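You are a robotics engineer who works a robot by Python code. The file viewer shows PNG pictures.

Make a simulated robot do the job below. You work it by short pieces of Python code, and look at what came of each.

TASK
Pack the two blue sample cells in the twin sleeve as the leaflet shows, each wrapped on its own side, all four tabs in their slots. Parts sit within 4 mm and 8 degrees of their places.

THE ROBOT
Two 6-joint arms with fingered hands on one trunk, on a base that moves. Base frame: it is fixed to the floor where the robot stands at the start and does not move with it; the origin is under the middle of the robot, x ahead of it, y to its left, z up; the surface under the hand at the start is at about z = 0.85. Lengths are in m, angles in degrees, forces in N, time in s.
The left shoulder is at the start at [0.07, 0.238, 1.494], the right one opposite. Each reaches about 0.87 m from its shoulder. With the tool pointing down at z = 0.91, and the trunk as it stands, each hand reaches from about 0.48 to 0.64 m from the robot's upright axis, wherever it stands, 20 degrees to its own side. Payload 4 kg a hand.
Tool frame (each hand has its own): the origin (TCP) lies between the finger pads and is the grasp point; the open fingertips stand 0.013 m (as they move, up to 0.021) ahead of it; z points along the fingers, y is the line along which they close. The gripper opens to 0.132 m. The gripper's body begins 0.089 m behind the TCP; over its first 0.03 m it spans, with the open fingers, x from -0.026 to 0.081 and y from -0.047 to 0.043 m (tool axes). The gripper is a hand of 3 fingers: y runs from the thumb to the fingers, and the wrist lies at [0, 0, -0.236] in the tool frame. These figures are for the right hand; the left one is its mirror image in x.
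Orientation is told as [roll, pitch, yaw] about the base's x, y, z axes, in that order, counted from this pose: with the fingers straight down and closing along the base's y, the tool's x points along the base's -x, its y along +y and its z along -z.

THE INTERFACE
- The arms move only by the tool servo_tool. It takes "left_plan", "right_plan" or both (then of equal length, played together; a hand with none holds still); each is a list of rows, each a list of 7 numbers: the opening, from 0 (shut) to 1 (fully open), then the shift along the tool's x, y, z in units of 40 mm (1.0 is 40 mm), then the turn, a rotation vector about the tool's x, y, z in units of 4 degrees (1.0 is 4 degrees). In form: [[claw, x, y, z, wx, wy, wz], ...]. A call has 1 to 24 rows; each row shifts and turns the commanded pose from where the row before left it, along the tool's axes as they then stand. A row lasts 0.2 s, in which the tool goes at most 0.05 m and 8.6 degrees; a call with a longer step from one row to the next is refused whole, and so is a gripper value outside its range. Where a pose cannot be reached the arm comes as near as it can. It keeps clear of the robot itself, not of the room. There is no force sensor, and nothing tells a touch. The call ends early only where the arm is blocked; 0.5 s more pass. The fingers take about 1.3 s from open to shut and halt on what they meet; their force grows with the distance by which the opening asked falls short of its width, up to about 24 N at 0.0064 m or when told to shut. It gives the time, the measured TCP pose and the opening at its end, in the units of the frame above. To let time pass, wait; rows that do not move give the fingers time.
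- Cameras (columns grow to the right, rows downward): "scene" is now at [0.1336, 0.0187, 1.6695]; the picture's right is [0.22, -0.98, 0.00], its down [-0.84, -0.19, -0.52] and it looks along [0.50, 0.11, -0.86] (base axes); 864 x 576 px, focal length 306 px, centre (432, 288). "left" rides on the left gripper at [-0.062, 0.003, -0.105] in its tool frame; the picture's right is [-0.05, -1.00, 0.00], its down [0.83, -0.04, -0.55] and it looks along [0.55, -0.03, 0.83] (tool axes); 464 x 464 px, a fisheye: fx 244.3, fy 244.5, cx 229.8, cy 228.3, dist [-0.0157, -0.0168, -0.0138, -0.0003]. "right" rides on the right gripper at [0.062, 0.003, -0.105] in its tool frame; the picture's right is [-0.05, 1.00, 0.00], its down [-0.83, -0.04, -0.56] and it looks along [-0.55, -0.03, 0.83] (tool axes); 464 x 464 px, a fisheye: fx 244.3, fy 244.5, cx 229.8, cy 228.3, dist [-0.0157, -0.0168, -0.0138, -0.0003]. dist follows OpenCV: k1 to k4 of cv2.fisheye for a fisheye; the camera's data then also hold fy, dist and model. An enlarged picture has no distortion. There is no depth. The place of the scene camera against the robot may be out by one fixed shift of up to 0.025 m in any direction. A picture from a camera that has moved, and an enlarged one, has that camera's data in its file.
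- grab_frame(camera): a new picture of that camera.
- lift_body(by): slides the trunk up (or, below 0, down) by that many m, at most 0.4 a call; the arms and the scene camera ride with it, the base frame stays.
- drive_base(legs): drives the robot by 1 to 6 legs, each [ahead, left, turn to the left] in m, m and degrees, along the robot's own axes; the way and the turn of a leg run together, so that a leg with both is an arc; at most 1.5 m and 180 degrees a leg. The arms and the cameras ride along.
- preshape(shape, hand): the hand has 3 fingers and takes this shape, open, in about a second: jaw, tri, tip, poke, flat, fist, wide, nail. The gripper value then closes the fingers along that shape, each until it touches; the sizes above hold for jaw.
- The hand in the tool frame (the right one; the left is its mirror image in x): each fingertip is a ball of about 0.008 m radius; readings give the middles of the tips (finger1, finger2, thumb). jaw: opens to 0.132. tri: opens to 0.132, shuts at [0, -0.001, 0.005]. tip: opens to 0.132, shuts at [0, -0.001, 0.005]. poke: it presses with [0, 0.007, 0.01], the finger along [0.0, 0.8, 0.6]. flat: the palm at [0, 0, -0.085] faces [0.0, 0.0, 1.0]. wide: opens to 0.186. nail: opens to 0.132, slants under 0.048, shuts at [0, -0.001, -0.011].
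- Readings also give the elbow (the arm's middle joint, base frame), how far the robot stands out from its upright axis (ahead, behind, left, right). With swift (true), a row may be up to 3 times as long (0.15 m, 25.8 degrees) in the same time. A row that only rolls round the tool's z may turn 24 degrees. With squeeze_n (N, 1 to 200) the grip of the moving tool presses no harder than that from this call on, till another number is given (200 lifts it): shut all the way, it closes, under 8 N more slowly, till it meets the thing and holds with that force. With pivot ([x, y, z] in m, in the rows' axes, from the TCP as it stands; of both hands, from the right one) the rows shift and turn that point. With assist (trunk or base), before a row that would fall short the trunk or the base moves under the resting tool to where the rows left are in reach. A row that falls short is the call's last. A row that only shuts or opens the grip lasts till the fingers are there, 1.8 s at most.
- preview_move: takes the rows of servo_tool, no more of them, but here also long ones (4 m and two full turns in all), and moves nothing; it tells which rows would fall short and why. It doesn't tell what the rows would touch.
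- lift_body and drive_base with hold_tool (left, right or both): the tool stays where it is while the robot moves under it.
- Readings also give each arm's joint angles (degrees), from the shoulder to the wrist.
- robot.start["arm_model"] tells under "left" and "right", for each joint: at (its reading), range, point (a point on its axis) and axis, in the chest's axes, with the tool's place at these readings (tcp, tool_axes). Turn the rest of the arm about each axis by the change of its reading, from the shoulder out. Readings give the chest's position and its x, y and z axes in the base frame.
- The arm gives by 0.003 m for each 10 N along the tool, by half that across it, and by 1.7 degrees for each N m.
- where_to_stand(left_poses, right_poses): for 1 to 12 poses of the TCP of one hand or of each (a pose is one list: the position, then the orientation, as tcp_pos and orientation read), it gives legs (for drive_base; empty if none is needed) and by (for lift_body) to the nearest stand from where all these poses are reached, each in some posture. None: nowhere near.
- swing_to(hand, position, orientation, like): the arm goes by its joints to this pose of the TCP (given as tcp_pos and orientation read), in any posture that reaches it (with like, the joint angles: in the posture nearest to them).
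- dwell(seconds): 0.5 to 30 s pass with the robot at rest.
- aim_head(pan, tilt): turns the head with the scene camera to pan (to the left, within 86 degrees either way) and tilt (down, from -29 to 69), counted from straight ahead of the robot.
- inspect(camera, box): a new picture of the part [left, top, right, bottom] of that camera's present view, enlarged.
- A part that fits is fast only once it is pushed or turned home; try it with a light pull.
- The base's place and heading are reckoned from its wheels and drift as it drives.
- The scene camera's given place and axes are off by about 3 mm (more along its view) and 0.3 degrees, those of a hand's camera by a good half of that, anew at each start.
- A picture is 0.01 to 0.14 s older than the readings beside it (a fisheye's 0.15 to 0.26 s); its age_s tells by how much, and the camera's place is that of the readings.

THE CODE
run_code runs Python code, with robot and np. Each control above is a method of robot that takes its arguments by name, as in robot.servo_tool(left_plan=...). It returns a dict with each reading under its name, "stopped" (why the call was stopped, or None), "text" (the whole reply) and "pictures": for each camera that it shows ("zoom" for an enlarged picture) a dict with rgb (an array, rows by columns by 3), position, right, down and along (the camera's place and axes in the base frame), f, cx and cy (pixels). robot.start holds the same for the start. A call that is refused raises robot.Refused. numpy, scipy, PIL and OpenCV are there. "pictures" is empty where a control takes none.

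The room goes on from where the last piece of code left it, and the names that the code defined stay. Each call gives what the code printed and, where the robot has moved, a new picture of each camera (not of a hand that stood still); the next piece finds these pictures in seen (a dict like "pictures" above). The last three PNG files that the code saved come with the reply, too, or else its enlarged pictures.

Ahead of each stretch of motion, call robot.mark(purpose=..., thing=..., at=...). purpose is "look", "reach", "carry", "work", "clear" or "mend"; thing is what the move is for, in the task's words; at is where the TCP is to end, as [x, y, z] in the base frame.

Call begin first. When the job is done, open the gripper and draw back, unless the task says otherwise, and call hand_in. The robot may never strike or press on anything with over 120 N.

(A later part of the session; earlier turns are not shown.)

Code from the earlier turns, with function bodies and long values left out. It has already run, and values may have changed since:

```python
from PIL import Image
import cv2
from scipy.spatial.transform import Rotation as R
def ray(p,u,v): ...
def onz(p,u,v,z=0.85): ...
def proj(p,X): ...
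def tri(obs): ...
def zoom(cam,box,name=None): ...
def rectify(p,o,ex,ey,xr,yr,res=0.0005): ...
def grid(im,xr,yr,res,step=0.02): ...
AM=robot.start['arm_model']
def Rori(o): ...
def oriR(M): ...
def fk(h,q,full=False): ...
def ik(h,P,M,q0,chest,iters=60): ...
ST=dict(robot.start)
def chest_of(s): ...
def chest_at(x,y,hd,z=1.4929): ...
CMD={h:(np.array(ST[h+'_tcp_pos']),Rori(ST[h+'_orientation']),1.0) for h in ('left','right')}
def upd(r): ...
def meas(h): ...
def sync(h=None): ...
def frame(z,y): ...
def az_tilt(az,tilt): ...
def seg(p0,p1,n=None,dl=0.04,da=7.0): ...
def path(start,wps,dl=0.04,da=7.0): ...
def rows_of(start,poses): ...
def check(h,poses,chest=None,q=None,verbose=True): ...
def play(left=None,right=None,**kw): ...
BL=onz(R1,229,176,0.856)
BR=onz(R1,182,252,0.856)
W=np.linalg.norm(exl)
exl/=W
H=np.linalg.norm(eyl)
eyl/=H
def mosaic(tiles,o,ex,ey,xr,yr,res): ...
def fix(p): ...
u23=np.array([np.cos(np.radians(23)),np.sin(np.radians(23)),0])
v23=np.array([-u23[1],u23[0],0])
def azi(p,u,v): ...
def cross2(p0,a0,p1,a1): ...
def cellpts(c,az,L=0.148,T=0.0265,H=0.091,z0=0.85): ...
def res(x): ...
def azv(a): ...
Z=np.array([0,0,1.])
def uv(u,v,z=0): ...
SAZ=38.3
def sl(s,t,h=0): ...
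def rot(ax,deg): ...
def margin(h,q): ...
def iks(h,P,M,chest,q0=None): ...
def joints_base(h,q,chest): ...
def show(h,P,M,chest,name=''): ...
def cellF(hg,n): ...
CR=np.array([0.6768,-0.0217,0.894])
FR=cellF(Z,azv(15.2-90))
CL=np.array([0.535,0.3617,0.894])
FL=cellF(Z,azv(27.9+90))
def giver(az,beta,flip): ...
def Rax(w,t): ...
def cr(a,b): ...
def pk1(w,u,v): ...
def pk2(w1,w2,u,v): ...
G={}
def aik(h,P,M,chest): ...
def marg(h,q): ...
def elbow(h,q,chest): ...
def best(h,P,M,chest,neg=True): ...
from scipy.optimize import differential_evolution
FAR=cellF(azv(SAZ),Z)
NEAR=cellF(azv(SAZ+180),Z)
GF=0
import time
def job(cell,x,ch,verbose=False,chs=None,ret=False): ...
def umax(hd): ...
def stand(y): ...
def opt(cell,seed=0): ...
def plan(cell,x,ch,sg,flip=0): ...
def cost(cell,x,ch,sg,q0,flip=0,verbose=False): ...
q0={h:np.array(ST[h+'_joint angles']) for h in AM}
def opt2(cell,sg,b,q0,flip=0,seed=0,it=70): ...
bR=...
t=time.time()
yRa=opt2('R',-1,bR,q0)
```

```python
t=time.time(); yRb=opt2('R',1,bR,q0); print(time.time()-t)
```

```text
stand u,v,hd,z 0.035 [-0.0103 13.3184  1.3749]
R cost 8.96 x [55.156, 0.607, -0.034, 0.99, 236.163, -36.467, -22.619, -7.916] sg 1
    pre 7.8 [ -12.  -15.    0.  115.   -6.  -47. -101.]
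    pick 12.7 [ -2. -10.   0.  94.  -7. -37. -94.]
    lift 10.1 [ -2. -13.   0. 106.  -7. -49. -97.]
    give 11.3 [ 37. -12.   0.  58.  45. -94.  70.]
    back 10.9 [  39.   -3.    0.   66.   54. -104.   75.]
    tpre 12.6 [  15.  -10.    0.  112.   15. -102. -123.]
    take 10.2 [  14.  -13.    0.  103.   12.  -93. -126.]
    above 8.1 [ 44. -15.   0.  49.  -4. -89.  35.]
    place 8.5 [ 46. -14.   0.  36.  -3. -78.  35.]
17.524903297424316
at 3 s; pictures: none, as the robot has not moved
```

```python
def spheres(h,P,M,g,q=None,chest=None):
    sx=1 if h=='right' else -1; w=g*0.066+0.008; L=[]
    for p,r in [((0,0,-0.236),0.062),((0,0,-0.18),0.042),((0,0.005,-0.125),0.034),((0,0.022,-0.11),0.028),((0,-0.022,-0.11),0.028),((0.062*sx,0,-0.108),0.025),((-0.045*sx,0,-0.14),0.028)]: L.append((P+M@np.array(p),r))
    for x,sy in ((0.012,1),(-0.012,1),(0,-1)):
        for k in np.linspace(0,1,6):
            L.append((P+M@np.array([x,sy*(0.033*(1-k)+w*k+0.008*np.sin(np.pi*k)),-0.085*(1-k)+0.009*k]),0.011-0.003*k))
    if q is not None:
        E=elbow(h,q,chest); S_=chest[0]+chest[1]@G[h]['S']; W=P-M[:,2]*0.236
        for k in np.linspace(0,1,6): L.append((S_+(E-S_)*k,0.065)); L.append((E+(W-E)*k,0.055))
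    return np.array([l[0] for l in L]),np.array([l[1] for l in L])
def sdbox(X,c,F,half):
    d=np.abs((X-c)@F)-half; return np.linalg.norm(np.maximum(d,0),axis=1)+np.minimum(d.max(1),0)
U=np.stack([u23,v23,Z],1); HALF=np.array([0.074,0.045,0.013])
OBS={'table':(uv(1.27,-0.076,0.83),U,np.array([0.967,0.324,0.019])),'glass':(uv(1.27,0.29,1.0),U,np.array([1.0,0.017,1.0])),
 'leaf':((BL+BR)/2+eyl*H/2+exl*0.003,np.stack([exl,eyl,np.cross(exl,eyl)],1),np.array([0.215,0.153,0.004])),
 'leafback':(uv(0.99,-0.2,0.95),U,np.array([0.165,0.06,0.10])),'leafbase':(uv(0.99,-0.23,0.851),U,np.array([0.212,0.102,0.004])),
 'cellR':(CR,FR,HALF),'cellL':(CL,FL,HALF)}
def follow(h,poses,chest,q=None):
    q=np.array(ST[h+'_joint angles'] if q is None else q,float); Q=[]
    for P,M,g in poses:
        ss=aik(h,P,M,chest)
        if not ss: Q.append(None); continue
        ss=[q+(s-q+180)%360-180 for s in ss]; q=min(ss,key=lambda s:np.abs(s-q).sum()); Q.append(q)
    return Q
def audit(left=None,right=None,chest=None,q=None,skip=(),held=None):
    chest=chest or chest_of(ST); q=q or {}; pl={'left':left,'right':right}; n=max(len(p) for p in pl.values() if p); SP={}
    for h in pl:
        p=list(pl[h]) if pl[h] else [CMD[h]]; p+=[p[-1]]*(n-len(p)); Q=follow(h,p,chest,q.get(h))
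        SP[h]=[spheres(h,*a,qq,chest) for a,qq in zip(p,Q)]
        if held and held[0]==h:
            cs=np.array([[i,j,0] for i in np.linspace(-0.064,0.064,7) for j in np.linspace(-0.035,0.035,4)])
            HC=[((a[0]+a[1]@held[1])+cs@(a[1]@held[2]).T) for a in p]
            print('  held',{k:round(min(sdbox(X,*o).min()-0.015 for X in HC),3) for k,o in OBS.items() if k not in skip})
        if not pl[h]: continue
        ok=[x for x in Q if x is not None]; A=np.array(ok)
        print(h,n,'rows; unreachable',len(Q)-len(ok),'margin',round(min(margin(h,x) for x in ok),1),'maxstep',np.abs(np.diff(A,axis=0)).max().round() if len(A)>1 else 0,'end q',A[-1].round())
        print('  clear',{k:round(float(min((sdbox(X,*o)-r).min() for X,r in SP[h])),3) for k,o in OBS.items() if k not in skip})
    d=[(np.linalg.norm(a[0][:,None]-b[0][None],axis=2)-a[1][:,None]-b[1][None]).min() for a,b in zip(SP['left'],SP['right'])]
    print('  arm-arm',round(min(d),3),'at row',int(np.argmin(d)))
    if held:
        o='left' if held[0]=='right' else 'right'
        print('  held-other',round(min((np.linalg.norm(X[:,None]-b[0][None],axis=2)-0.015-b[1][None]).min() for X,b in zip(HC,SP[o])),3))
def fkb(h,q,chest):
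    p,T=fk(h,q); return chest[0]+chest[1]@p,R.from_matrix(chest[1]@T).as_matrix()
def resample(dense,dl=0.04,da=7.5,n=None,ease=True):
    c=[0.]
    for a,b in zip(dense[:-1],dense[1:]):
        c.append(c[-1]+max(np.linalg.norm(b[0]-a[0])/dl,np.degrees(np.linalg.norm(R.from_matrix(a[1].T@b[1]).as_rotvec()))/da,1e-6))
    c=np.array(c); N=n or max(1,int(np.ceil(c[-1]+(1 if ease and c[-1]>3 else 0))))
    w=np.ones(N)
    if ease and N>3: w[0]=w[-1]=0.5
    ts=np.cumsum(w)/w.sum()*c[-1]; out=[]
    for t in ts:
        i=min(len(c)-2,max(0,np.searchsorted(c,t)-1)); f=(t-c[i])/(c[i+1]-c[i]); a,b=dense[i],dense[i+1]
        out.append((a[0]+(b[0]-a[0])*f,a[1]@R.from_rotvec(R.from_matrix(a[1].T@b[1]).as_rotvec()*f).as_matrix(),a[2]+(b[2]-a[2])*f))
    return out
def near_q(h,P,M,chest,like):
    like=np.array(like,float); return min([like+(s-like+180)%360-180 for s in aik(h,np.array(P),M,chest)],key=lambda s:np.abs(s-like).sum())
def jdense(h,a,b,qa,qb,chest,N=60,bump=None):
    qa=near_q(h,a[0],a[1],chest,qa); qb=near_q(h,b[0],b[1],chest,qb)
    Pa,Ma=fkb(h,qa,chest);Pb,Mb=fkb(h,qb,chest); out=[]
    for f in np.linspace(0,1,N):
        P,M=fkb(h,qa+(qb-qa)*f+(0 if bump is None else np.array(bump)*np.sin(np.pi*f)),chest)
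        out.append((P+(a[0]-Pa)*(1-f)+(np.array(b[0])-Pb)*f,M,a[2]+(b[2]-a[2])*f))
    out[0]=a; out[-1]=(np.array(b[0],float),b[1],b[2]); return out
def ldense(a,*bs):
    out=[a]
    for b in bs: out+=seg(out[-1],(np.array(b[0],float),b[1],b[2]),n=30)
    return out
def smooth(dense,k=9):
    P=np.array([d[0] for d in dense]); n=len(P); out=[]
    for i in range(n):
        m=min(k,i,n-1-i); out.append((P[i-m:i+m+1].mean(0),dense[i][1],dense[i][2]))
    return out
ch0=chest_of(ST); ch1=stand(yRa); KR,SR,IR=plan('R',yRa[4:],ch1,-1)
print(ch1[0], IR['C2'], IR['F2'])
qLw=np.array([14,-2,0,102,38,-92,10.]); qRw=np.array([-18,-12,0,118,0,-44,-100.])
pl_=resample(jdense('left',CMD['left'],(*fkb('left',qLw,ch0),0.86),ST['left_joint angles'],qLw,ch0))
pr_=resample(jdense('right',CMD['right'],(*fkb('right',qRw,ch0),0.5),ST['right_joint angles'],qRw,ch0))
n=max(len(pl_),len(pr_))
pl_=resample(jdense('left',CMD['left'],(*fkb('left',qLw,ch0),0.86),ST['left_joint angles'],qLw,ch0),n=n)
pr_=resample(jdense('right',CMD['right'],(*fkb('right',qRw,ch0),0.5),ST['right_joint angles'],qRw,ch0),n=n)
audit(pl_,pr_); print(pl_[-1][0],pr_[-1][0])
print('at stand 1'); audit([(*fkb('left',qLw,ch1),0.86)],[(*fkb('right',qRw,ch1),0.5)],ch1,{'left':qLw,'right':qRw}); print(fkb('left',qLw,ch1)[0],fkb('right',qRw,ch1)[0],KR['pick'][1])
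print('now'); audit([CMD['left']],[CMD['right']])
print(robot.preview_move(left_plan=rows_of(CMD['left'],pl_),right_plan=rows_of(CMD['right'],pr_))['text'])
```

```text
[0.041  0.0053 1.376 ] [0.652  0.0926 1.0054] [[ 0.0995 -0.8824 -0.4599]
 [ 0.5155 -0.3496  0.7823]
 [-0.8511 -0.3149  0.4201]]
left 15 rows; unreachable 0 margin 2.5 maxstep 6.0 end q [ 14.  -2.   0. 102.  38. -92.  10.]
  clear {'table': 0.178, 'glass': -0.003, 'leaf': 0.161, 'leafback': 0.227, 'leafbase': 0.287, 'cellR': 0.218, 'cellL': 0.088}
right 15 rows; unreachable 0 margin 11.0 maxstep 5.0 end q [ -18.  -12.    0.  118.    0.  -44. -100.]
  clear {'table': 0.168, 'glass': 0.482, 'leaf': 0.262, 'leafback': 0.307, 'leafbase': 0.314, 'cellR': 0.1, 'cellL': 0.437}
  arm-arm 0.185 at row 14
[0.5465 0.0748 1.1381] [ 0.5134 -0.184   1.0806]
at stand 1
left 1 rows; unreachable 0 margin 21.0 maxstep 0 end q [ 14.  -2.   0. 102.  38. -92.  10.]
  clear {'table': 0.136, 'glass': 0.029, 'leaf': 0.176, 'leafback': 0.191, 'leafbase': 0.224, 'cellR': 0.226, 'cellL': 0.122}
right 1 rows; unreachable 0 margin 11.0 maxstep 0 end q [ -18.  -12.    0.  118.    0.  -44. -100.]
  clear {'table': 0.093, 'glass': 0.45, 'leaf': 0.232, 'leafback': 0.287, 'leafbase': 0.265, 'cellR': 0.028, 'cellL': 0.337}
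  arm-arm 0.185 at row 0
[0.5532 0.2006 1.0198] [ 0.5791 -0.059   0.9623] [ 0.6582 -0.0267  0.9047]
now
left 1 rows; unreachable 0 margin 1.7 maxstep 0 end q [   6.   11.    0.  108.   12. -113.   94.]
  clear {'table': 0.181, 'glass': -0.006, 'leaf': 0.29, 'leafback': 0.324, 'leafbase': 0.374, 'cellR': 0.302, 'cellL': 0.095}
right 1 rows; unreachable 0 margin 27.2 maxstep 0 end q [  39.    6.    0.   65.   28.  -88. -142.]
  clear {'table': 0.239, 'glass': 0.535, 'leaf': 0.293, 'leafback': 0.327, 'leafbase': 0.357, 'cellR': 0.185, 'cellL': 0.507}
  arm-arm 0.345 at row 0
right hand would fall short: row 13, 14, 15 (row 13: the arm would meet the robot's body; short by 0.005 m and 1.0 degrees; no clear posture reaches the last pose from here; it does with the base 0.071 m ahead and 0.071 to the left; it does with the tool turned by [6.0, 10.0, 9.0] degrees about the base axes; with assist the robot looks for a place from which the rows are in reach)
left fingertips at the last pose, as now bent (base frame): [[0.615, 0.071, 1.167], [0.618, 0.089, 1.152], [0.476, 0.063, 1.114]]
right fingertips at the last pose, as now bent (base frame): [[0.508, -0.109, 1.072], [0.521, -0.11, 1.092], [0.519, -0.258, 1.074]]
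at 3 s; pictures: scene
```

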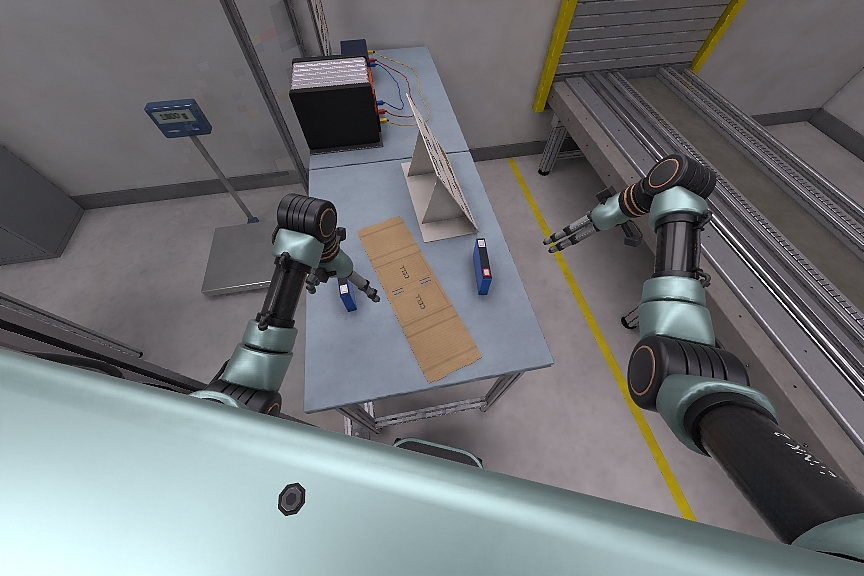

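```python
import re
def probe(h,q0_,q3_,q1s=np.arange(6,-23,-1.5),w=(0,-60,-90)):
    qs=[np.array([q0_,a,0,q3_,*w],float) for a in q1s]
    ps=[(*fkb(h,q,ch0),1.0) for q in qs]
    t=robot.preview_move(**{h+'_plan':rows_of(CMD[h],ps)})['text']
    m=re.search(r'row (\d+): ([^;]*);',t)
    return (q1s[int(m.group(1))-1],m.group(2)) if m else (None,t[:30])
t=time.time()
for q0_ in (-20,-8,5,18,30,45,60):
    print(q0_,[ (q3_,probe('right',q0_,q3_)) for q3_ in (50,100)], round(time.time()-t))
```

```text
-20 [(50, (np.float64(-10.5), "the arm would meet the robot's body")), (100, (np.float64(-10.5), "the arm would meet the robot's body"))] 1
-8 [(50, (np.float64(-10.5), "the arm would meet the robot's body")), (100, (np.float64(-10.5), "the arm would meet the robot's body"))] 3
5 [(50, (np.float64(-10.5), "the arm would meet the robot's body")), (100, (np.float64(-10.5), "the arm would meet the robot's body"))] 4
18 [(50, (np.float64(-10.5), "the arm would meet the robot's body")), (100, (np.float64(-10.5), "the arm would meet the robot's body"))] 5
30 [(50, (np.float64(-13.5), "the arm would meet the robot's body")), (100, (np.float64(-15.0), "the arm would meet the robot's body"))] 6
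45 [(50, (np.float64(-18.0), "the arm would meet the robot's body")), (100, (np.float64(-18.0), "the arm would meet the robot's body"))] 6
60 [(50, (np.float64(-21.0), "the arm would meet the robot's body")), (100, (np.float64(-22.5), "the arm would meet the robot's body"))] 7
at 3 s; pictures: scene
```

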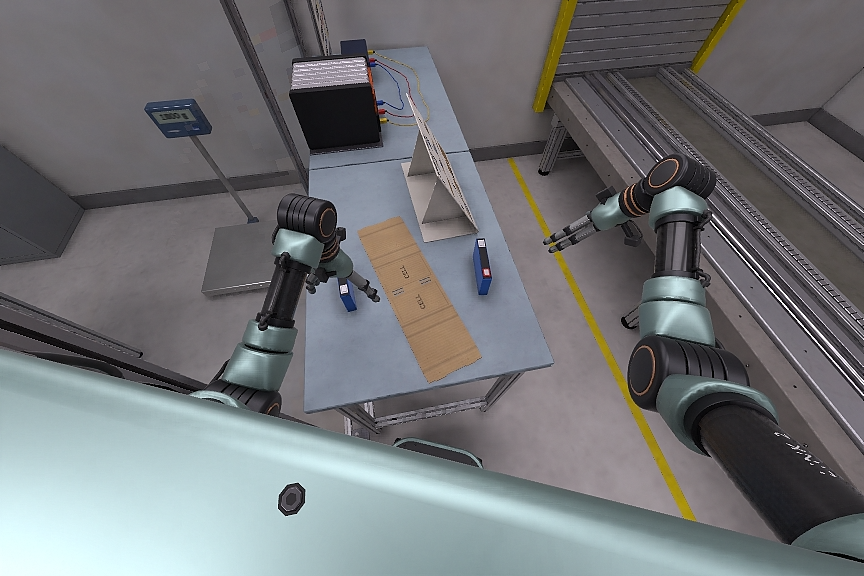

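```python
def q1min(q0_): return np.interp(q0_,[18,30,45,60],[-9.2,-12.5,-16.8,-20])
def marg(h,q):
    rg=G[h]['rg']; m=np.minimum(q-rg[:,0],rg[:,1]-q); m[2]=999; m[3]=min((q[3]-rg[3,0]-18)*0.7,m[3]); m[1]=(q[1]-q1min(q[0]))*3; return m.min()
margin=marg
bR=[(0,0.12),(-0.25,-0.0),(0,35),(1.18,1.49),(50,62),(0.45,0.66),(-0.25,0.05),(0.95,1.18),(120,270),(-75,0),(-40,40),(-10,15)]
t=time.time(); yRa=opt2('R',-1,bR,q0,it=90); print(time.time()-t)
```

```text
stand u,v,hd,z -0.002 [-0.     18.2691  1.2393]
R cost 18.29 x [50.031, 0.658, -0.127, 1.026, 199.521, -50.276, 2.052, -9.998] sg -1
    pre 5.9 [  7.  -7.   0. 127.  -8. -84. -92.]
    pick 15.7 [  9.  -4.   0. 110.  -6. -70. -89.]
    lift 13.9 [ 16.  -5.   0. 116.  -6. -82. -90.]
    give 13.3 [ 29.  -8.   0. 104.  23. -87. 113.]
    back 13.5 [ 29.   4.   0. 121.  34. -99. 125.]
    tpre 11.1 [  66.  -12.    0.   51.   36. -104.   24.]
    take 14.4 [ 64. -15.   0.  45.  32. -97.  21.]
    above 3.0 [  64.  -19.    0.   35.   -0.  -94. -143.]
    place 5.0 [  63.  -18.    0.   27.    0.  -86. -144.]
40.50333762168884
at 3 s; pictures: none, as the robot has not moved
```

```python
def plan(cell,x,chs,sg,flip=0):
    beta,hu,hv,hz,taz,ta,tb,gam=x; ch,chp=chs
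    gh,th,C,F,az,Ft,Ct=('right','left',CR,FR,15.2,FAR,sl(0.0595,0,0.013)) if cell=='R' else ('left','right',CL,FL,27.9,NEAR,sl(-0.0595,0,0.013))
    Mg=giver(az,beta,flip); Pg=C-Mg[:,2]*0.022
    a_c=F.T@azv(az)
    F2=rot(u23,ta)@rot(v23,tb)@cellF(azv(taz),Z); Q=F2@F.T; C2=uv(hu,hv,hz)
    P2,M2=C2+Q@(Pg-C),Q@Mg
    zc=-np.array([0,0,1.])*np.cos(np.radians(gam))-a_c*np.sin(np.radians(gam))
    Mc=frame(zc,[0,sg,0]); Mt=F2@Mc; Mp=Ft@Mc
    K=dict(pre=(gh,Pg-Mg[:,2]*0.04+Z*0.05,Mg),pick=(gh,Pg,Mg),lift=(gh,Pg+Z*0.06,Mg),give=(gh,P2,M2),back=(gh,P2-M2[:,2]*0.10,M2),tpre=(th,C2-Mt[:,2]*0.07,Mt),take=(th,C2-Mt[:,2]*0.012,Mt),above=(th,Ct-Mp[:,2]*0.012+Z*0.05,Mp),place=(th,Ct-Mp[:,2]*0.012,Mp))
    S_={k:best(*v,chp if k in('above','place') else ch) for k,v in K.items()}
    low=C2[2]-np.abs(F2[2])@np.array([0.074,0.045,0.013])
    return K,S_,dict(C2=C2,F2=F2,Mc=Mc,low=low,W=P2-M2[:,2]*0.236)
def opt3(cell,sg,b,q0,chf,flip=0,seed=0,it=70):
    s=differential_evolution(lambda y:cost(cell,y[-8:],chf(y),sg,q0,flip),b,popsize=7,maxiter=it,seed=seed,polish=False,tol=0,strategy='best1bin',recombination=0.9)
    y=s.x; print('stand',y[:-8],[c[0] for c in chf(y)]); cost(cell,y[-8:],chf(y),sg,q0,flip,True); return y
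chfL=lambda y:(chest_at(0,0,0,y[3]),stand(y[:4]))
bL=[(0,0.1),(-0.2,-0.02),(18,40),(1.28,1.42),(55,70),(0.42,0.62),(-0.33,-0.1),(0.99,1.18),(150,300),(0,75),(-40,40),(0,20)]
t=time.time(); yLa=opt3('L',-1,bL,q0,chfL); print(time.time()-t)
```

```text
stand [ 0.046  -0.0741 39.8015  1.4199] [array([0.004 , 0.    , 1.4199]), array([ 0.0124, -0.0739,  1.4199])]
L cost 59.61 x [68.749, 0.548, -0.224, 1.01, 169.471, 27.449, -5.172, 19.672] sg -1
    pre -2.2 [-22.  -1.   0. 106. -58. -31. 153.]
    pick -1.0 [-13.   2.   0.  87. -72. -27. 173.]
    lift -4.5 [-16.   2.   0. 101. -54. -32. 153.]
    give 32.0 [  26.   -0.    0.   66. -119.   83.   98.]
    back 11.0 [ 24.  11.   0.  76.  72. -90. -76.]
    tpre 16.1 [ 36.  -3.   0.  67.  45. -99.  25.]
    take 19.7 [ 36.  -8.   0.  60.  40. -92.  21.]
    above 18.6 [ 24.   3.   0.  73.  22. -96.   3.]
    place 27.3 [ 25.   2.   0.  63.  22. -88.  -0.]
24.59655213356018
at 3 s; pictures: none, as the robot has not moved
```

```python
t=time.time(); yLb=opt3('L',1,bL,q0,chfL); print(time.time()-t)
```

```text
stand [ 0.0776 -0.167  39.9882  1.4197] [array([0.004 , 0.    , 1.4197]), array([ 0.0192, -0.172 ,  1.4197])]
L cost 69.04 x [68.789, 0.545, -0.258, 1.03, 172.949, 36.098, -13.744, 0.118] sg 1
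    pre -2.2 [-22.  -1.   0. 106. -58. -31. 153.]
    pick -1.0 [-13.   2.   0.  87. -72. -27. 173.]
    lift -4.5 [-16.   2.   0. 101. -54. -32. 153.]
    give 11.3 [ 28.  -8.   0.  73.  43. -86. -79.]
    back 19.4 [ 27.   2.   0.  87.  53. -96. -71.]
    tpre 10.1 [  39.   -3.    0.   70.   38. -105. -155.]
    take 13.6 [  38.   -7.    0.   64.   33.  -98. -158.]
    above 3.7 [  41.  -14.    0.   46.  -11.  -88. -168.]
    place 5.4 [  46.  -13.    0.   28.   -9.  -75. -166.]
20.77420735359192
at 3 s; pictures: none, as the robot has not moved
```

```python
def dglass(X): return np.hypot(max(0,0.27-X@u23),max(0,0.273-X@v23))
def best(h,P,M,chest,neg=True):
    b=(-99,None)
    for q in aik(h,P,M,chest):
        if abs(q[4])>100 or q[5]>0: continue
        m=marg(h,q); e=elbow(h,q,chest); W=P-M[:,2]*0.236
        if h=='left': m=min(m,(dglass(e)-0.065)*500,(dglass(W)-0.065)*500,(dglass((W+e)/2)-0.055)*500)
        if e@u23>0.22: m=min(m,(e[2]-0.93)*300)
        if m>b[0]: b=(m,q)
    return b
bL=[(0,0.1),(-0.2,-0.02),(18,40),(1.28,1.42),(55,66),(0.42,0.62),(-0.33,-0.1),(0.99,1.18),(150,300),(0,75),(-40,40),(0,20)]
t=time.time(); yLa=opt3('L',-1,bL,q0,chfL,it=55); bL[4]=(52,60); yLc=opt3('L',-1,bL,q0,chfL,flip=1,it=55); print(time.time()-t)
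```

```text
stand [ 0.0979 -0.0651 30.6465  1.3453] [array([0.004 , 0.    , 1.3453]), array([-0.0245, -0.0805,  1.3453])]
L cost 4.44 x [55.373, 0.618, -0.241, 1.099, 183.836, 27.133, -8.528, 18.992] sg -1
    pre 17.6 [-16.   4.   0. 126. -24. -62. 122.]
    pick 23.2 [-13.   6.   0. 110. -26. -51. 130.]
    lift 22.0 [-11.   8.   0. 120. -22. -61. 125.]
    give 12.4 [ 24.  -7.   0.  97.  41. -73. -60.]
    back 11.0 [ 18.   9.   0. 114.  53. -78. -49.]
    tpre 11.3 [  63.   -3.    0.   46.   48. -104.   16.]
    take 16.0 [ 61.  -8.   0.  43.  44. -98.  14.]
    above 13.8 [  40.   -7.    0.   60.   14. -101.   -1.]
    place 21.6 [ 40.  -6.   0.  51.  14. -93.  -3.]
stand [ 0.0874 -0.0325 39.1182  1.4185] [array([0.004 , 0.    , 1.4185]), array([-0.0405, -0.0513,  1.4185])]
L cost 3.73 x [59.729, 0.614, -0.23, 1.057, 201.02, 23.127, -30.896, 16.346] sg -1
    pre 30.0 [-20.   1.   0. 113. -36. -43. -46.]
    pick 26.7 [-13.   4.   0.  94. -43. -34. -34.]
    lift 24.7 [-14.   4.   0. 106. -34. -43. -44.]
    give 12.5 [  9.  -5.   0.  82.  73. -43.  63.]
    back 20.5 [ -4.   6.   0. 100.  80. -44.  68.]
    tpre 24.3 [ 35.  -6.   0.  75.  41. -89.  -9.]
    take 12.8 [ 37. -10.   0.  64.  38. -81. -14.]
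    above 20.4 [ 31.   6.   0.  63.  22. -95.  -1.]
    place 22.5 [ 32.   6.   0.  52.  21. -85.  -4.]
30.58434557914734
at 3 s; pictures: none, as the robot has not moved
```

```python
ZC=1.345
xL=np.array([55,0.615,-0.24,1.095,184,27,-8.5,18])
chfR=lambda y:(stand([y[0],y[1],y[2],ZC]),stand([y[3],y[4],y[5],ZC]))
KL,SL,IL=plan('L',xL,(chest_at(0,0,0,ZC),stand([0.08,-0.065,30,ZC])),-1)
q1_={'right':np.array([40,-7,0,60,14,-101,-1.]),'left':np.array([18,9,0,114,53,-78,-49.])}
def cR(y,sg,flip,verbose=False):
    c1,c2=chfR(y); c=cost('R',y[6:],(c1,c2),sg,q1_,flip,verbose)
    ms=np.array([best(*KL[k],c1)[0] for k in('above','place')]); c+=np.sum(np.maximum(0,11-ms)**2)*0.1
    c+=0.02*abs(y[2]-y[5])+4*np.linalg.norm(c1[0]-c2[0])
    if verbose: print(ms,c1[0],c2[0])
    return c
bR=[(0,0.12),(-0.15,-0.02),(20,35),(0,0.06),(-0.1,0.0),(-5,15),(53,60),(0.48,0.64),(-0.2,0.05),(0.97,1.15),(150,270),(-65,0),(-40,40),(-5,10)]
t=time.time()
for sg,flip in ((-1,0),(-1,1)):
    s=differential_evolution(cR,bR,args=(sg,flip),popsize=6,maxiter=60,seed=1,polish=False,tol=0,recombination=0.9); print(s.x[:6]); cR(s.x,sg,flip,True)
    globals()[f'yR{flip}']=s.x
print(time.time()-t)
```

```text
[ 0.1054 -0.0462 26.2378  0.0049 -0.0641 11.2334]
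R cost 3.89 x [59.124, 0.64, -0.113, 0.999, 154.846, -64.664, -24.25, 5.307] sg -1
    pre 19.4 [ -1.  -3.   0. 109. -14. -50. -78.]
    pick 25.1 [  4.  -1.   0.  91. -17. -38. -72.]
    lift 24.6 [  5.  -1.   0. 101. -14. -48. -76.]
    give 14.4 [  7.  -4.   0.  82.  87. -23.  21.]
    back 33.0 [ -9.   2.   0. 100.  90. -23.  25.]
    tpre 20.2 [ 37.  -8.   0.  57.  61. -70. -45.]
    take 13.0 [ 45. -12.   0.  39.  62. -62. -53.]
    above 15.3 [  47.  -12.    0.   48.  -13. -100. -146.]
    place 12.3 [  49.  -11.    0.   38.  -12.  -90. -144.]
[15.4817 16.8368] [-0.0312 -0.0632  1.345 ] [ 0.0554 -0.0471  1.345 ]
[ 0.0929 -0.0215 22.3767  0.0064 -0.0516  7.2817]
R cost 5.15 x [59.855, 0.617, -0.146, 1.024, 171.25, -52.206, -6.138, 7.44] sg -1
    pre 17.1 [ -2.  -3.   0. 110. -11. -48.  98.]
    pick 22.3 [  3.  -2.   0.  91. -12. -36. 102.]
    lift 21.3 [  4.  -2.   0. 101. -10. -46.  99.]
    give 11.5 [  4.  -5.   0. 105.  29. -45. -84.]
    back 18.7 [ -9.   4.   0. 125.  31. -49. -75.]
    tpre 20.7 [ 49. -10.   0.  50.  51. -87. -21.]
    take 11.2 [ 53. -14.   0.  36.  50. -78. -26.]
    above 14.3 [  48.   -9.    0.   48.  -12. -101. -144.]
    place 11.4 [  49.   -9.    0.   36.  -11.  -91. -142.]
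[11.294  13.9521] [-0.0241 -0.0336  1.345 ] [ 0.0432 -0.0389  1.345 ]
44.0655312538147
at 3 s; pictures: none, as the robot has not moved
```

```python
chA=chest_at(0,0,0,ZC); dz=ch0[0][2]-ZC
_,Pg,Mg=KL['pick']
preL=(Pg-Mg[:,2]*0.03+Z*0.06,Mg,0.5)
_,Pt,Mt=KL['take']
waitR=(Pt-Mt[:,2]*0.16+np.array([-0.05,-0.03,-0.04]),Mt,0.86)
print(best('right',waitR[0],Mt,chA),waitR[0],Pt,Mt[:,2])
up=lambda p:(p[0]+Z*dz,p[1],p[2])
dl_=jdense('left',CMD['left'],up(preL),ST['left_joint angles'],SL['pre'][1],ch0)
dr_=jdense('right',CMD['right'],up(waitR),ST['right_joint angles'],SL['tpre'][1],ch0)
n=max(len(resample(dl_)),len(resample(dr_,da=8.2))); pl_=resample(dl_,n=n); pr_=resample(dr_,n=n)
audit(pl_,pr_)
audit([preL],[waitR],chA,{'left':SL['pre'][1],'right':SL['tpre'][1]})
print(robot.preview_move(left_plan=rows_of(CMD['left'],pl_),right_plan=rows_of(CMD['right'],pr_))['text'])
# hand-over pose tested at today's trunk height
gv=(KL['give'][1]+Z*dz,KL['give'][2],0.2); tk=(Pt+Z*dz,Mt,0.7)
a=resample(jdense('left',CMD['left'],gv,ST['left_joint angles'],SL['give'][1],ch0),n=12); a+=[gv]*6
b=resample(jdense('right',CMD['right'],up(waitR),ST['right_joint angles'],SL['tpre'][1],ch0),n=12); b+=seg(b[-1],tk,n=6)
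audit(a,b)
print(robot.preview_move(left_plan=rows_of(CMD['left'],a),right_plan=rows_of(CMD['right'],b))['text'])
```

```text
(np.float64(-2.0374462028803464), array([  55.378 ,    8.0933,    0.    ,   67.4051,   58.9012, -117.0374,
         22.9265])) [ 0.6176 -0.1345  1.1741] [0.6604 0.0107 1.1033] [-0.0449  0.7203 -0.6922]
left 20 rows; unreachable 0 margin 2.9 maxstep 3.0 end q [-14.   5.   0. 126. -23. -64. 122.]
  clear {'table': 0.175, 'glass': -0.004, 'leaf': 0.288, 'leafback': 0.307, 'leafbase': 0.332, 'cellR': 0.3, 'cellL': 0.095}
right 20 rows; unreachable 0 margin -2.1 maxstep 9.0 end q [  55.    8.    0.   68.   59. -117.   23.]
  clear {'table': 0.247, 'glass': 0.535, 'leaf': 0.27, 'leafback': 0.303, 'leafbase': 0.359, 'cellR': 0.188, 'cellL': 0.506}
  arm-arm 0.345 at row 0
left 1 rows; unreachable 0 margin 18.0 maxstep 0 end q [-14.   5.   0. 126. -23. -64. 122.]
  clear {'table': 0.112, 'glass': 0.042, 'leaf': 0.32, 'leafback': 0.305, 'leafbase': 0.291, 'cellR': 0.332, 'cellL': 0.033}
right 1 rows; unreachable 0 margin -2.0 maxstep 0 end q [  55.    8.    0.   67.   59. -117.   23.]
  clear {'table': 0.289, 'glass': 0.535, 'leaf': 0.262, 'leafback': 0.288, 'leafbase': 0.361, 'cellR': 0.231, 'cellL': 0.5}
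  arm-arm 0.345 at row 0
right hand would fall short: row 19, 20 (row 19: joint 5 at its end (1 is at the shoulder); short by 0.008 m and 4.0 degrees; no clear posture reaches the last pose from here; it does with the base 0.0 m ahead and -0.1 to the left; it does with the tool turned by [15.0, 1.0, 0.0] degrees about the base axes; with assist the robot looks for a place from which the rows are in reach)
left fingertips at the last pose, as now bent (base frame): [[0.472, 0.412, 1.143], [0.46, 0.406, 1.123], [0.534, 0.277, 1.134]]
right fingertips at the last pose, as now bent (base frame): [[0.69, -0.119, 1.329], [0.69, -0.136, 1.312], [0.542, -0.134, 1.324]]
left 18 rows; unreachable 0 margin 3.5 maxstep 15.0 end q [ 23.  -7.   0.  98.  41. -73. -60.]
  clear {'table': 0.181, 'glass': -0.002, 'leaf': 0.142, 'leafback': 0.212, 'leafbase': 0.29, 'cellR': 0.224, 'cellL': 0.092}
right 18 rows; unreachable 0 margin -2.1 maxstep 16.0 end q [ 60.  -8.   0.  45.  43. -99.  14.]
  clear {'table': 0.253, 'glass': 0.488, 'leaf': 0.174, 'leafback': 0.241, 'leafbase': 0.361, 'cellR': 0.191, 'cellL': 0.443}
  arm-arm 0.021 at row 17
right hand would fall short: row 12 (row 12: joint 5 at its end (1 is at the shoulder); short by 0.014 m and 7.0 degrees; another posture of the arm reaches the last pose; with assist the robot looks for a place from which the rows are in reach)
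left fingertips at the last pose, as now bent (base frame): [[0.641, -0.01, 1.317], [0.661, 0.002, 1.323], [0.645, 0.067, 1.189]]
right fingertips at the last pose, as now bent (base frame): [[0.733, 0.026, 1.258], [0.734, 0.009, 1.241], [0.585, 0.011, 1.253]]
at 3 s; pictures: scene
```

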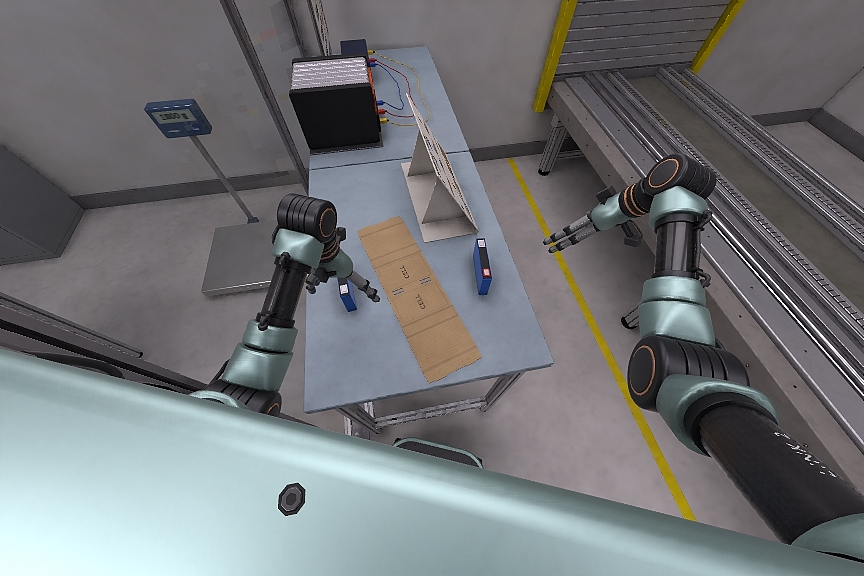

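```python
qRw=np.array([54,3,0,60,48,-106,16.]); waitR=(*fkb('right',qRw,chA),0.86); print(waitR[0],(waitR[0]-Pt)@Mt)
b=resample(jdense('right',CMD['right'],up(waitR),ST['right_joint angles'],qRw,ch0),n=12); b+=seg(b[-1],tk,n=6)
audit(a,b)
print(robot.preview_move(left_plan=rows_of(CMD['left'],a),right_plan=rows_of(CMD['right'],b))['text'])
pl_=resample(dl_); audit(pl_,None)
audit([preL],[(CMD['right'][0]-Z*dz,CMD['right'][1],1.0)],chA,{'left':SL['pre'][1]})
```

```text
[ 0.6566 -0.1015  1.1138] [-0.0701 -0.0085 -0.0879]
left 18 rows; unreachable 0 margin 3.5 maxstep 15.0 end q [ 23.  -7.   0.  98.  41. -73. -60.]
  clear {'table': 0.181, 'glass': -0.002, 'leaf': 0.142, 'leafback': 0.212, 'leafbase': 0.29, 'cellR': 0.224, 'cellL': 0.092}
right 18 rows; unreachable 0 margin 8.9 maxstep 15.0 end q [ 60.  -8.   0.  45.  43. -99.  14.]
  clear {'table': 0.251, 'glass': 0.488, 'leaf': 0.174, 'leafback': 0.241, 'leafbase': 0.358, 'cellR': 0.188, 'cellL': 0.443}
  arm-arm 0.021 at row 17
every row is in reach
left fingertips at the last pose, as now bent (base frame): [[0.641, -0.01, 1.317], [0.661, 0.002, 1.323], [0.645, 0.067, 1.189]]
right fingertips at the last pose, as now bent (base frame): [[0.733, 0.026, 1.258], [0.734, 0.009, 1.241], [0.585, 0.011, 1.253]]
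left 10 rows; unreachable 0 margin 4.3 maxstep 6.0 end q [-14.   5.   0. 126. -23. -64. 122.]
  clear {'table': 0.176, 'glass': -0.003, 'leaf': 0.288, 'leafback': 0.308, 'leafbase': 0.332, 'cellR': 0.301, 'cellL': 0.096}
  arm-arm 0.345 at row 0
left 1 rows; unreachable 0 margin 18.0 maxstep 0 end q [-14.   5.   0. 126. -23. -64. 122.]
  clear {'table': 0.112, 'glass': 0.042, 'leaf': 0.32, 'leafback': 0.305, 'leafbase': 0.291, 'cellR': 0.332, 'cellL': 0.033}
right 1 rows; unreachable 0 margin 27.3 maxstep 0 end q [  39.    6.    0.   65.   28.  -88. -142.]
  clear {'table': 0.089, 'glass': 0.535, 'leaf': 0.262, 'leafback': 0.322, 'leafbase': 0.275, 'cellR': 0.089, 'cellL': 0.479}
  arm-arm 0.345 at row 0
at 3 s; pictures: scene
```

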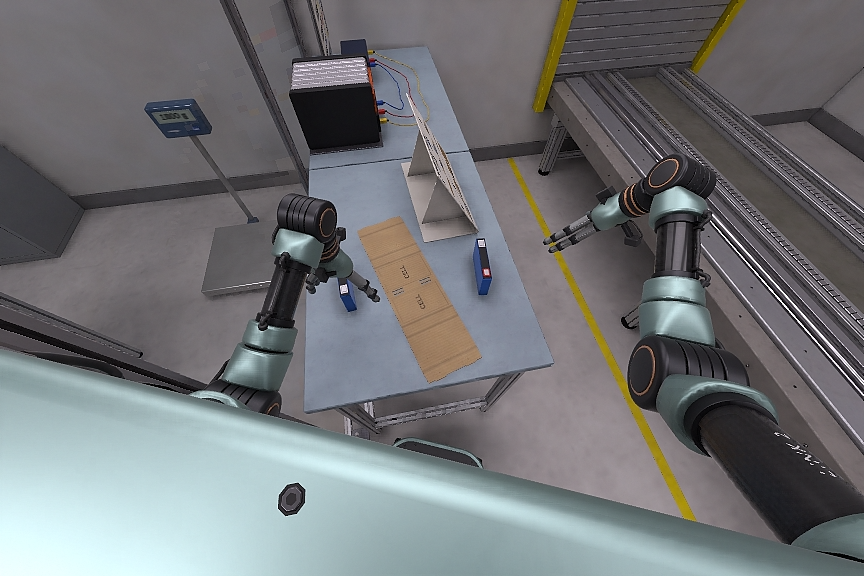

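```python
dl_=jdense('left',CMD['left'],up(preL),ST['left_joint angles'],SL['pre'][1],ch0,bump=[0,-2.5,0,0,0,0,0])
robot.mark(purpose='reach',thing='left blue sample cell',at=list(map(float,preL[0])))
r=play(left=resample(dl_))
def body(r):
    upd(r); 
    if r['stopped']: print('STOPPED',r['stopped'])
    sync(); print(ST['robot x, y, heading'],ST['chest position'],ST['left_tcp_pos'],ST['right_tcp_pos'])
body(robot.lift_body(by=-float(ST['chest position'][2]-ZC)))
print(preL[0],ST['left_joint angles'],ST['left_fingertips'],ST['left_grip_width'])
```

```text
left at [0.496  0.3418 1.1372] err mm [-1.4  0.   2.7] deg [-0.1  0.1  0. ] grip 0.0656 t 5.8
[-0.0003, 0.0006, -0.1] [0.002, 0.0008, 1.3482] [0.4959, 0.3422, 0.9894] [0.6746, -0.2042, 0.9621]
[0.4974 0.3418 0.9838] [-14.2, 5.4, 0.0, 127.0, -22.3, -64.9, 122.1] [[-0.0122, 0.0407, 0.0054], [0.012, 0.0402, 0.0053], [0.0007, -0.0413, 0.004]] 0.0656
at 8 s; pictures: scene, right, left
```

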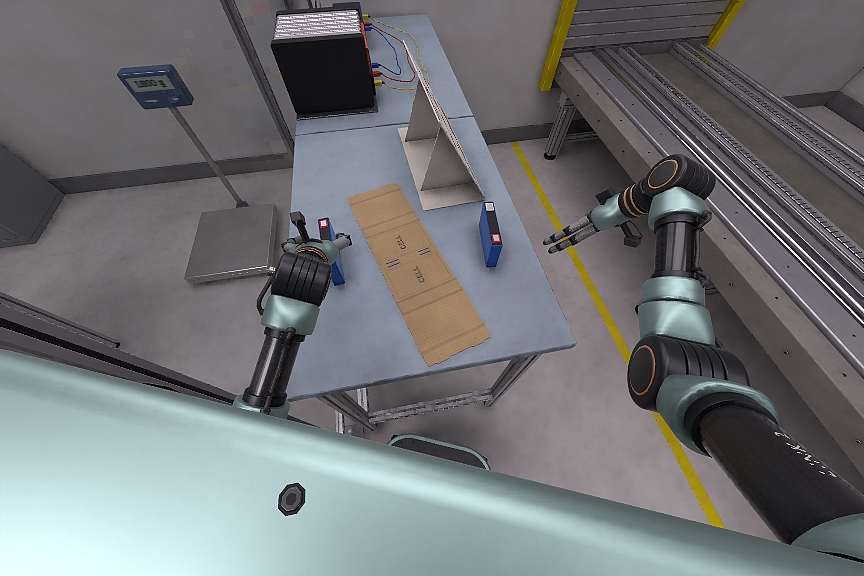

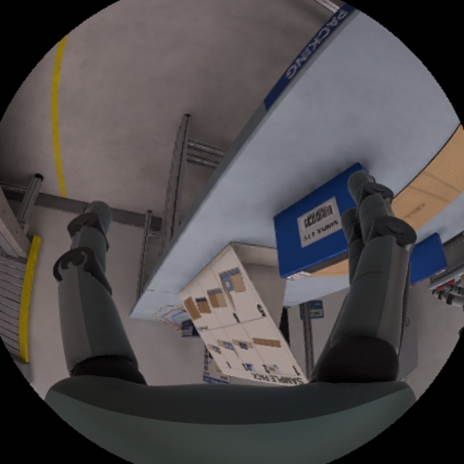

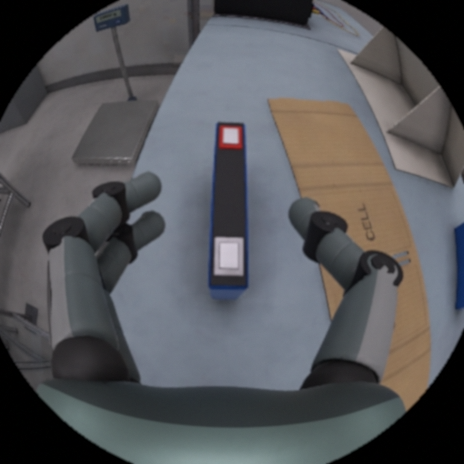

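```python
def boxedges(C,F,half):
    E=[]
    for ax in range(3):
        o=[k for k in range(3) if k!=ax]
        for s1 in(-1,1):
            for s2 in(-1,1):
                a=np.zeros(3);a[o[0]]=s1;a[o[1]]=s2; b=a.copy(); a[ax]=-1;b[ax]=1
                E.append((C+F@(a*half),C+F@(b*half)))
    return E
def overlay(p,edges,name=None,sc=2,col=(255,255,0)):
    im=cv2.resize(p['rgb'],None,fx=sc,fy=sc,interpolation=cv2.INTER_CUBIC)
    for a,b in edges:
        q=(proj(p,np.linspace(a,b,12))+0.5)*sc-0.5
        cv2.polylines(im,[np.round(q*16).astype(np.int32)],False,col,1,cv2.LINE_AA,4)
    if name: Image.fromarray(im).save(name)
    return im
zq=zoom('left',[130,105,330,305]); overlay(zq,boxedges(CL,FL,HALF),'a.png')
for px in [(203,44),(267,46),(189,428),(272,428)]: print(onz(zq,*px,z=0.939))
t4=[zoom('right',[x,y,x+70,y+70]) for x in (170,215,250) for y in (235,275,320)]
im=mosaic(t4,BL,exl,eyl,(-0.01,W+0.02),(-0.01,H+0.02),0.0003); Image.fromarray(im).save('b.png')
zq2=zoom('left',[255,80,375,200],'c.png')
```

```text
[0.6053 0.4168 0.939 ]
[0.6199 0.3918 0.939 ]
[0.4595 0.3351 0.939 ]
[0.473  0.3117 0.939 ]
at 8 s; pictures: a.png, b.png, c.png
```

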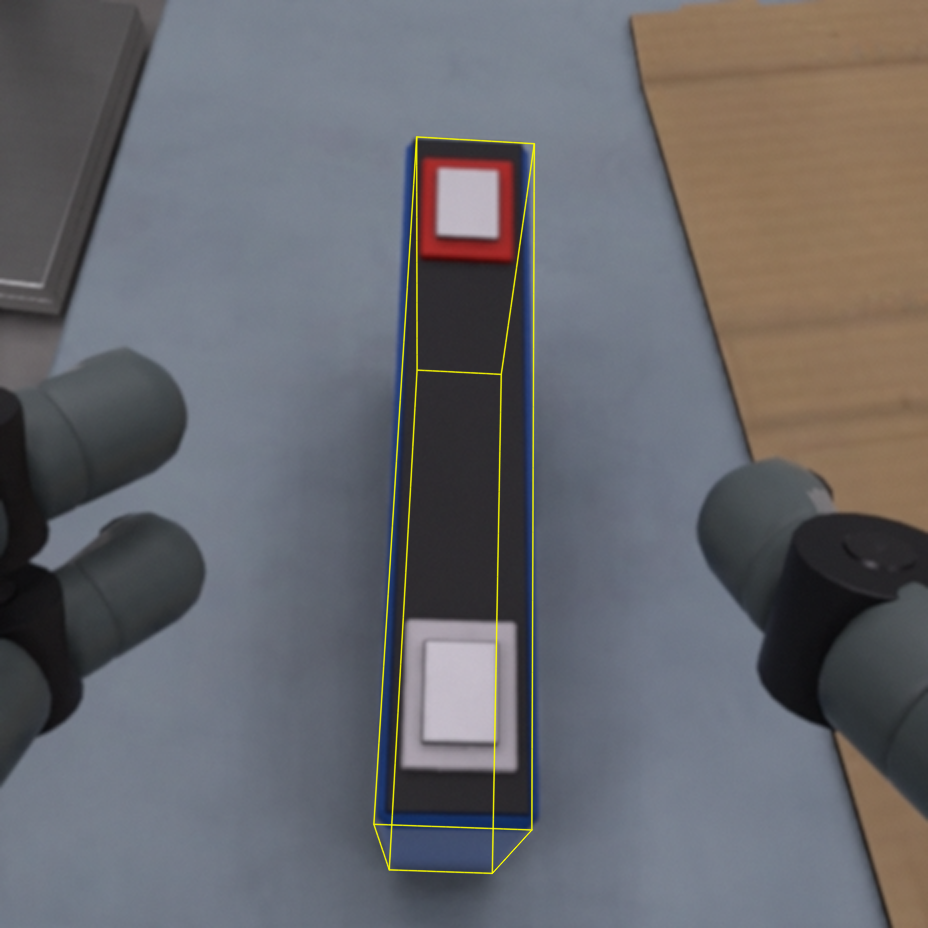

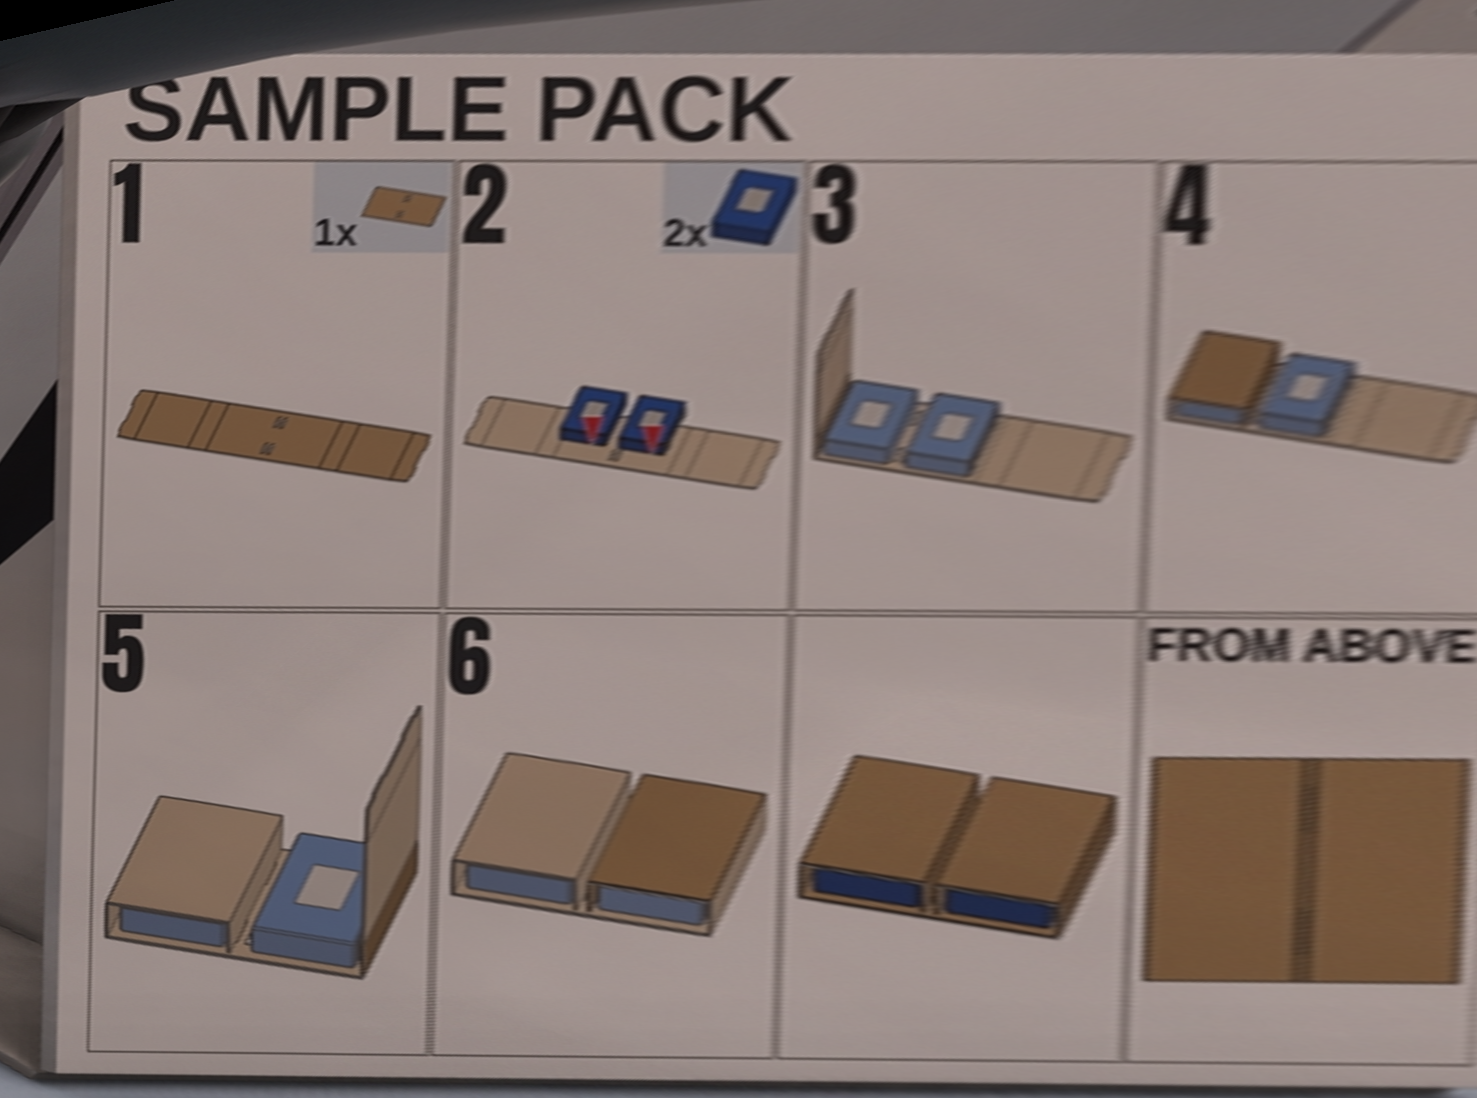

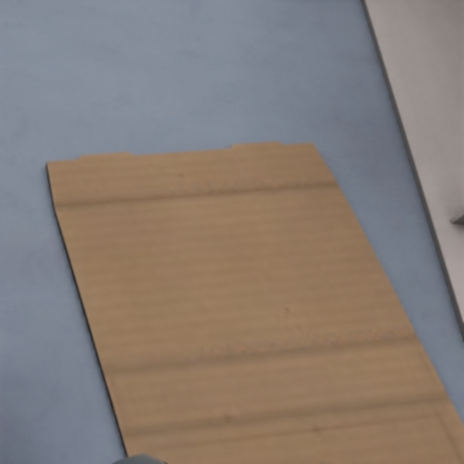

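```python
CL=np.array([0.5348,0.3619,0.894]); FL=cellF(Z,azv(29.1+90))
Mg=giver(29.1,55,0); Pg=CL-Mg[:,2]*0.018
robot.mark(purpose='reach',thing='left blue sample cell',at=list(map(float,Pg)))
ps=resample(ldense(CMD['left'],(Pg,Mg,0.38)),dl=0.025)
audit(ps,None)
r=play(left=ps)
r=play(left=[(Pg,Mg,0.0)])
print(ST['left_fingertips'])
if 0.02<ST['left_grip_width']<0.03:
    robot.mark(purpose='carry',thing='left blue sample cell',at=list(map(float,Pg+Z*0.05)))
    r=play(left=[(Pg+Z*h_,Mg,0.0) for h_ in (0.008,0.025,0.05)])
    print(ST['left_fingertips'])
```

```text
left 5 rows; unreachable 0 margin 19.9 maxstep 5.0 end q [-11.   5.   0. 108. -27. -51. 131.]
  clear {'table': 0.032, 'glass': 0.039, 'leaf': 0.322, 'leafback': 0.294, 'leafbase': 0.26, 'cellR': 0.326, 'cellL': 0.012}
  arm-arm 0.345 at row 0
left at [0.5216 0.355  0.9027] err mm [-0.3  0.3 -1.6] deg [ 0.  -0.2 -0.4] grip 0.0491 t 9.8
left at [0.5235 0.3537 0.9017] err mm [ 1.6 -1.  -2.6] deg [ 0.  -0.2 -0.4] grip 0.0229 t 11.4
[[-0.0117, 0.0178, 0.0053], [0.0129, 0.0181, 0.0048], [0.0002, -0.0201, 0.0044]]
left at [0.5223 0.3533 0.9538] err mm [ 0.4 -1.4 -0.5] deg [-0.1 -0.1 -0.5] grip 0.0229 t 13.0
[[-0.0117, 0.0178, 0.0053], [0.0129, 0.0181, 0.0048], [0.0002, -0.0201, 0.0044]]
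at 13 s; pictures: scene, left
```

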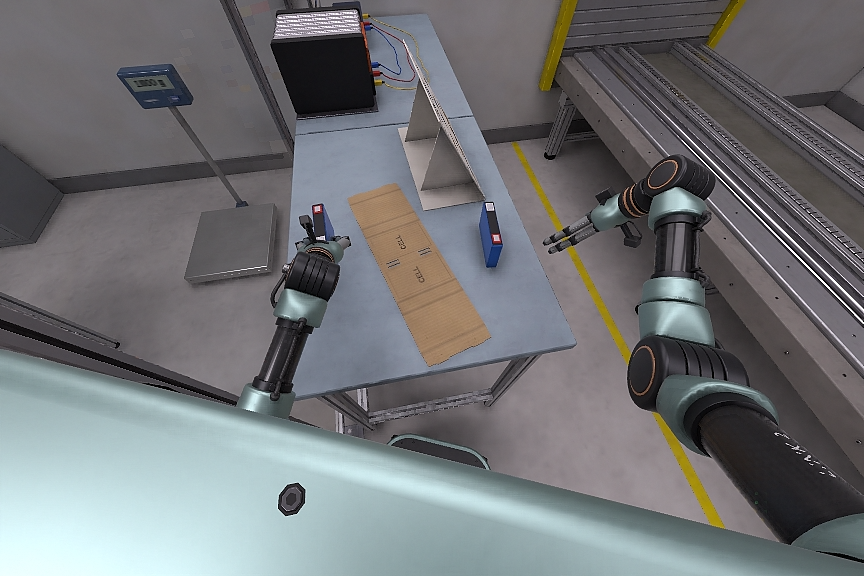

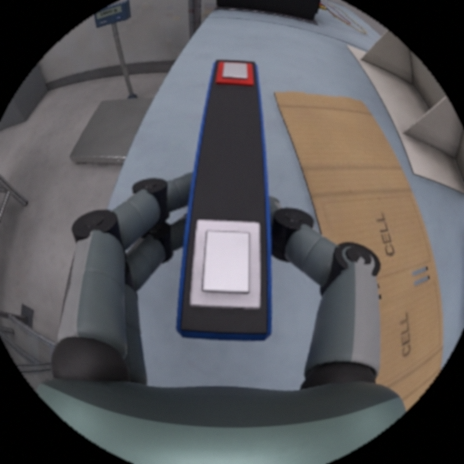

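```python
def spheres(h,P,M,g,q=None,chest=None):
    sx=1 if h=='right' else -1; w=g*0.066+0.008; L=[]
    for p,r in [((0,0,-0.236),0.062),((0,0,-0.18),0.042),((0,0.005,-0.125),0.034),((0,0.022,-0.11),0.028),((0,-0.022,-0.11),0.028),((0.062*sx,0,-0.108),0.025),((-0.045*sx,0,-0.14),0.028)]: L.append((P+M@np.array(p),r))
    kn=np.interp(w,[0.008,0.019,0.041,0.074],[0.047,0.052,0.058,0.059]); di=np.interp(w,[0.008,0.019,0.041,0.074],[0.027,0.036,0.053,0.069])
    for x,sy in ((0.012,1),(-0.012,1),(0,-1)):
        for y,z,r in ((0.031,-0.085,0.011),((0.031+kn)/2,-0.063,0.011),(kn,-0.042,0.012),((kn+di)/2,-0.027,0.01),(di,-0.013,0.01),(w,0.005,0.008)): L.append((P+M@np.array([x,sy*y,z]),r))
    if q is not None:
        E=elbow(h,q,chest); S_=chest[0]+chest[1]@G[h]['S']; W=P-M[:,2]*0.236
        for k in np.linspace(0,1,6): L.append((S_+(E-S_)*k,0.065)); L.append((E+(W-E)*k,0.055))
    return np.array([l[0] for l in L]),np.array([l[1] for l in L])
P,M=meas('left'); cH_=Mg.T@(CL-np.array([0.5235,0.3537,0.9017])); FH_=Mg.T@FL
Lq=robot.grab_frame(camera='left')['pictures']['left']
overlay(Lq,boxedges(P+M@cH_,M@FH_,HALF),'a.png'); print(cH_)
zs=fix(zoom('scene',[270,185,390,265])); overlay(zs,boxedges(P+M@cH_,M@FH_,HALF),'b.png',sc=1)
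```

```text
[-0.0016  0.0017  0.0158]
at 13 s; pictures: a.png, b.png
```

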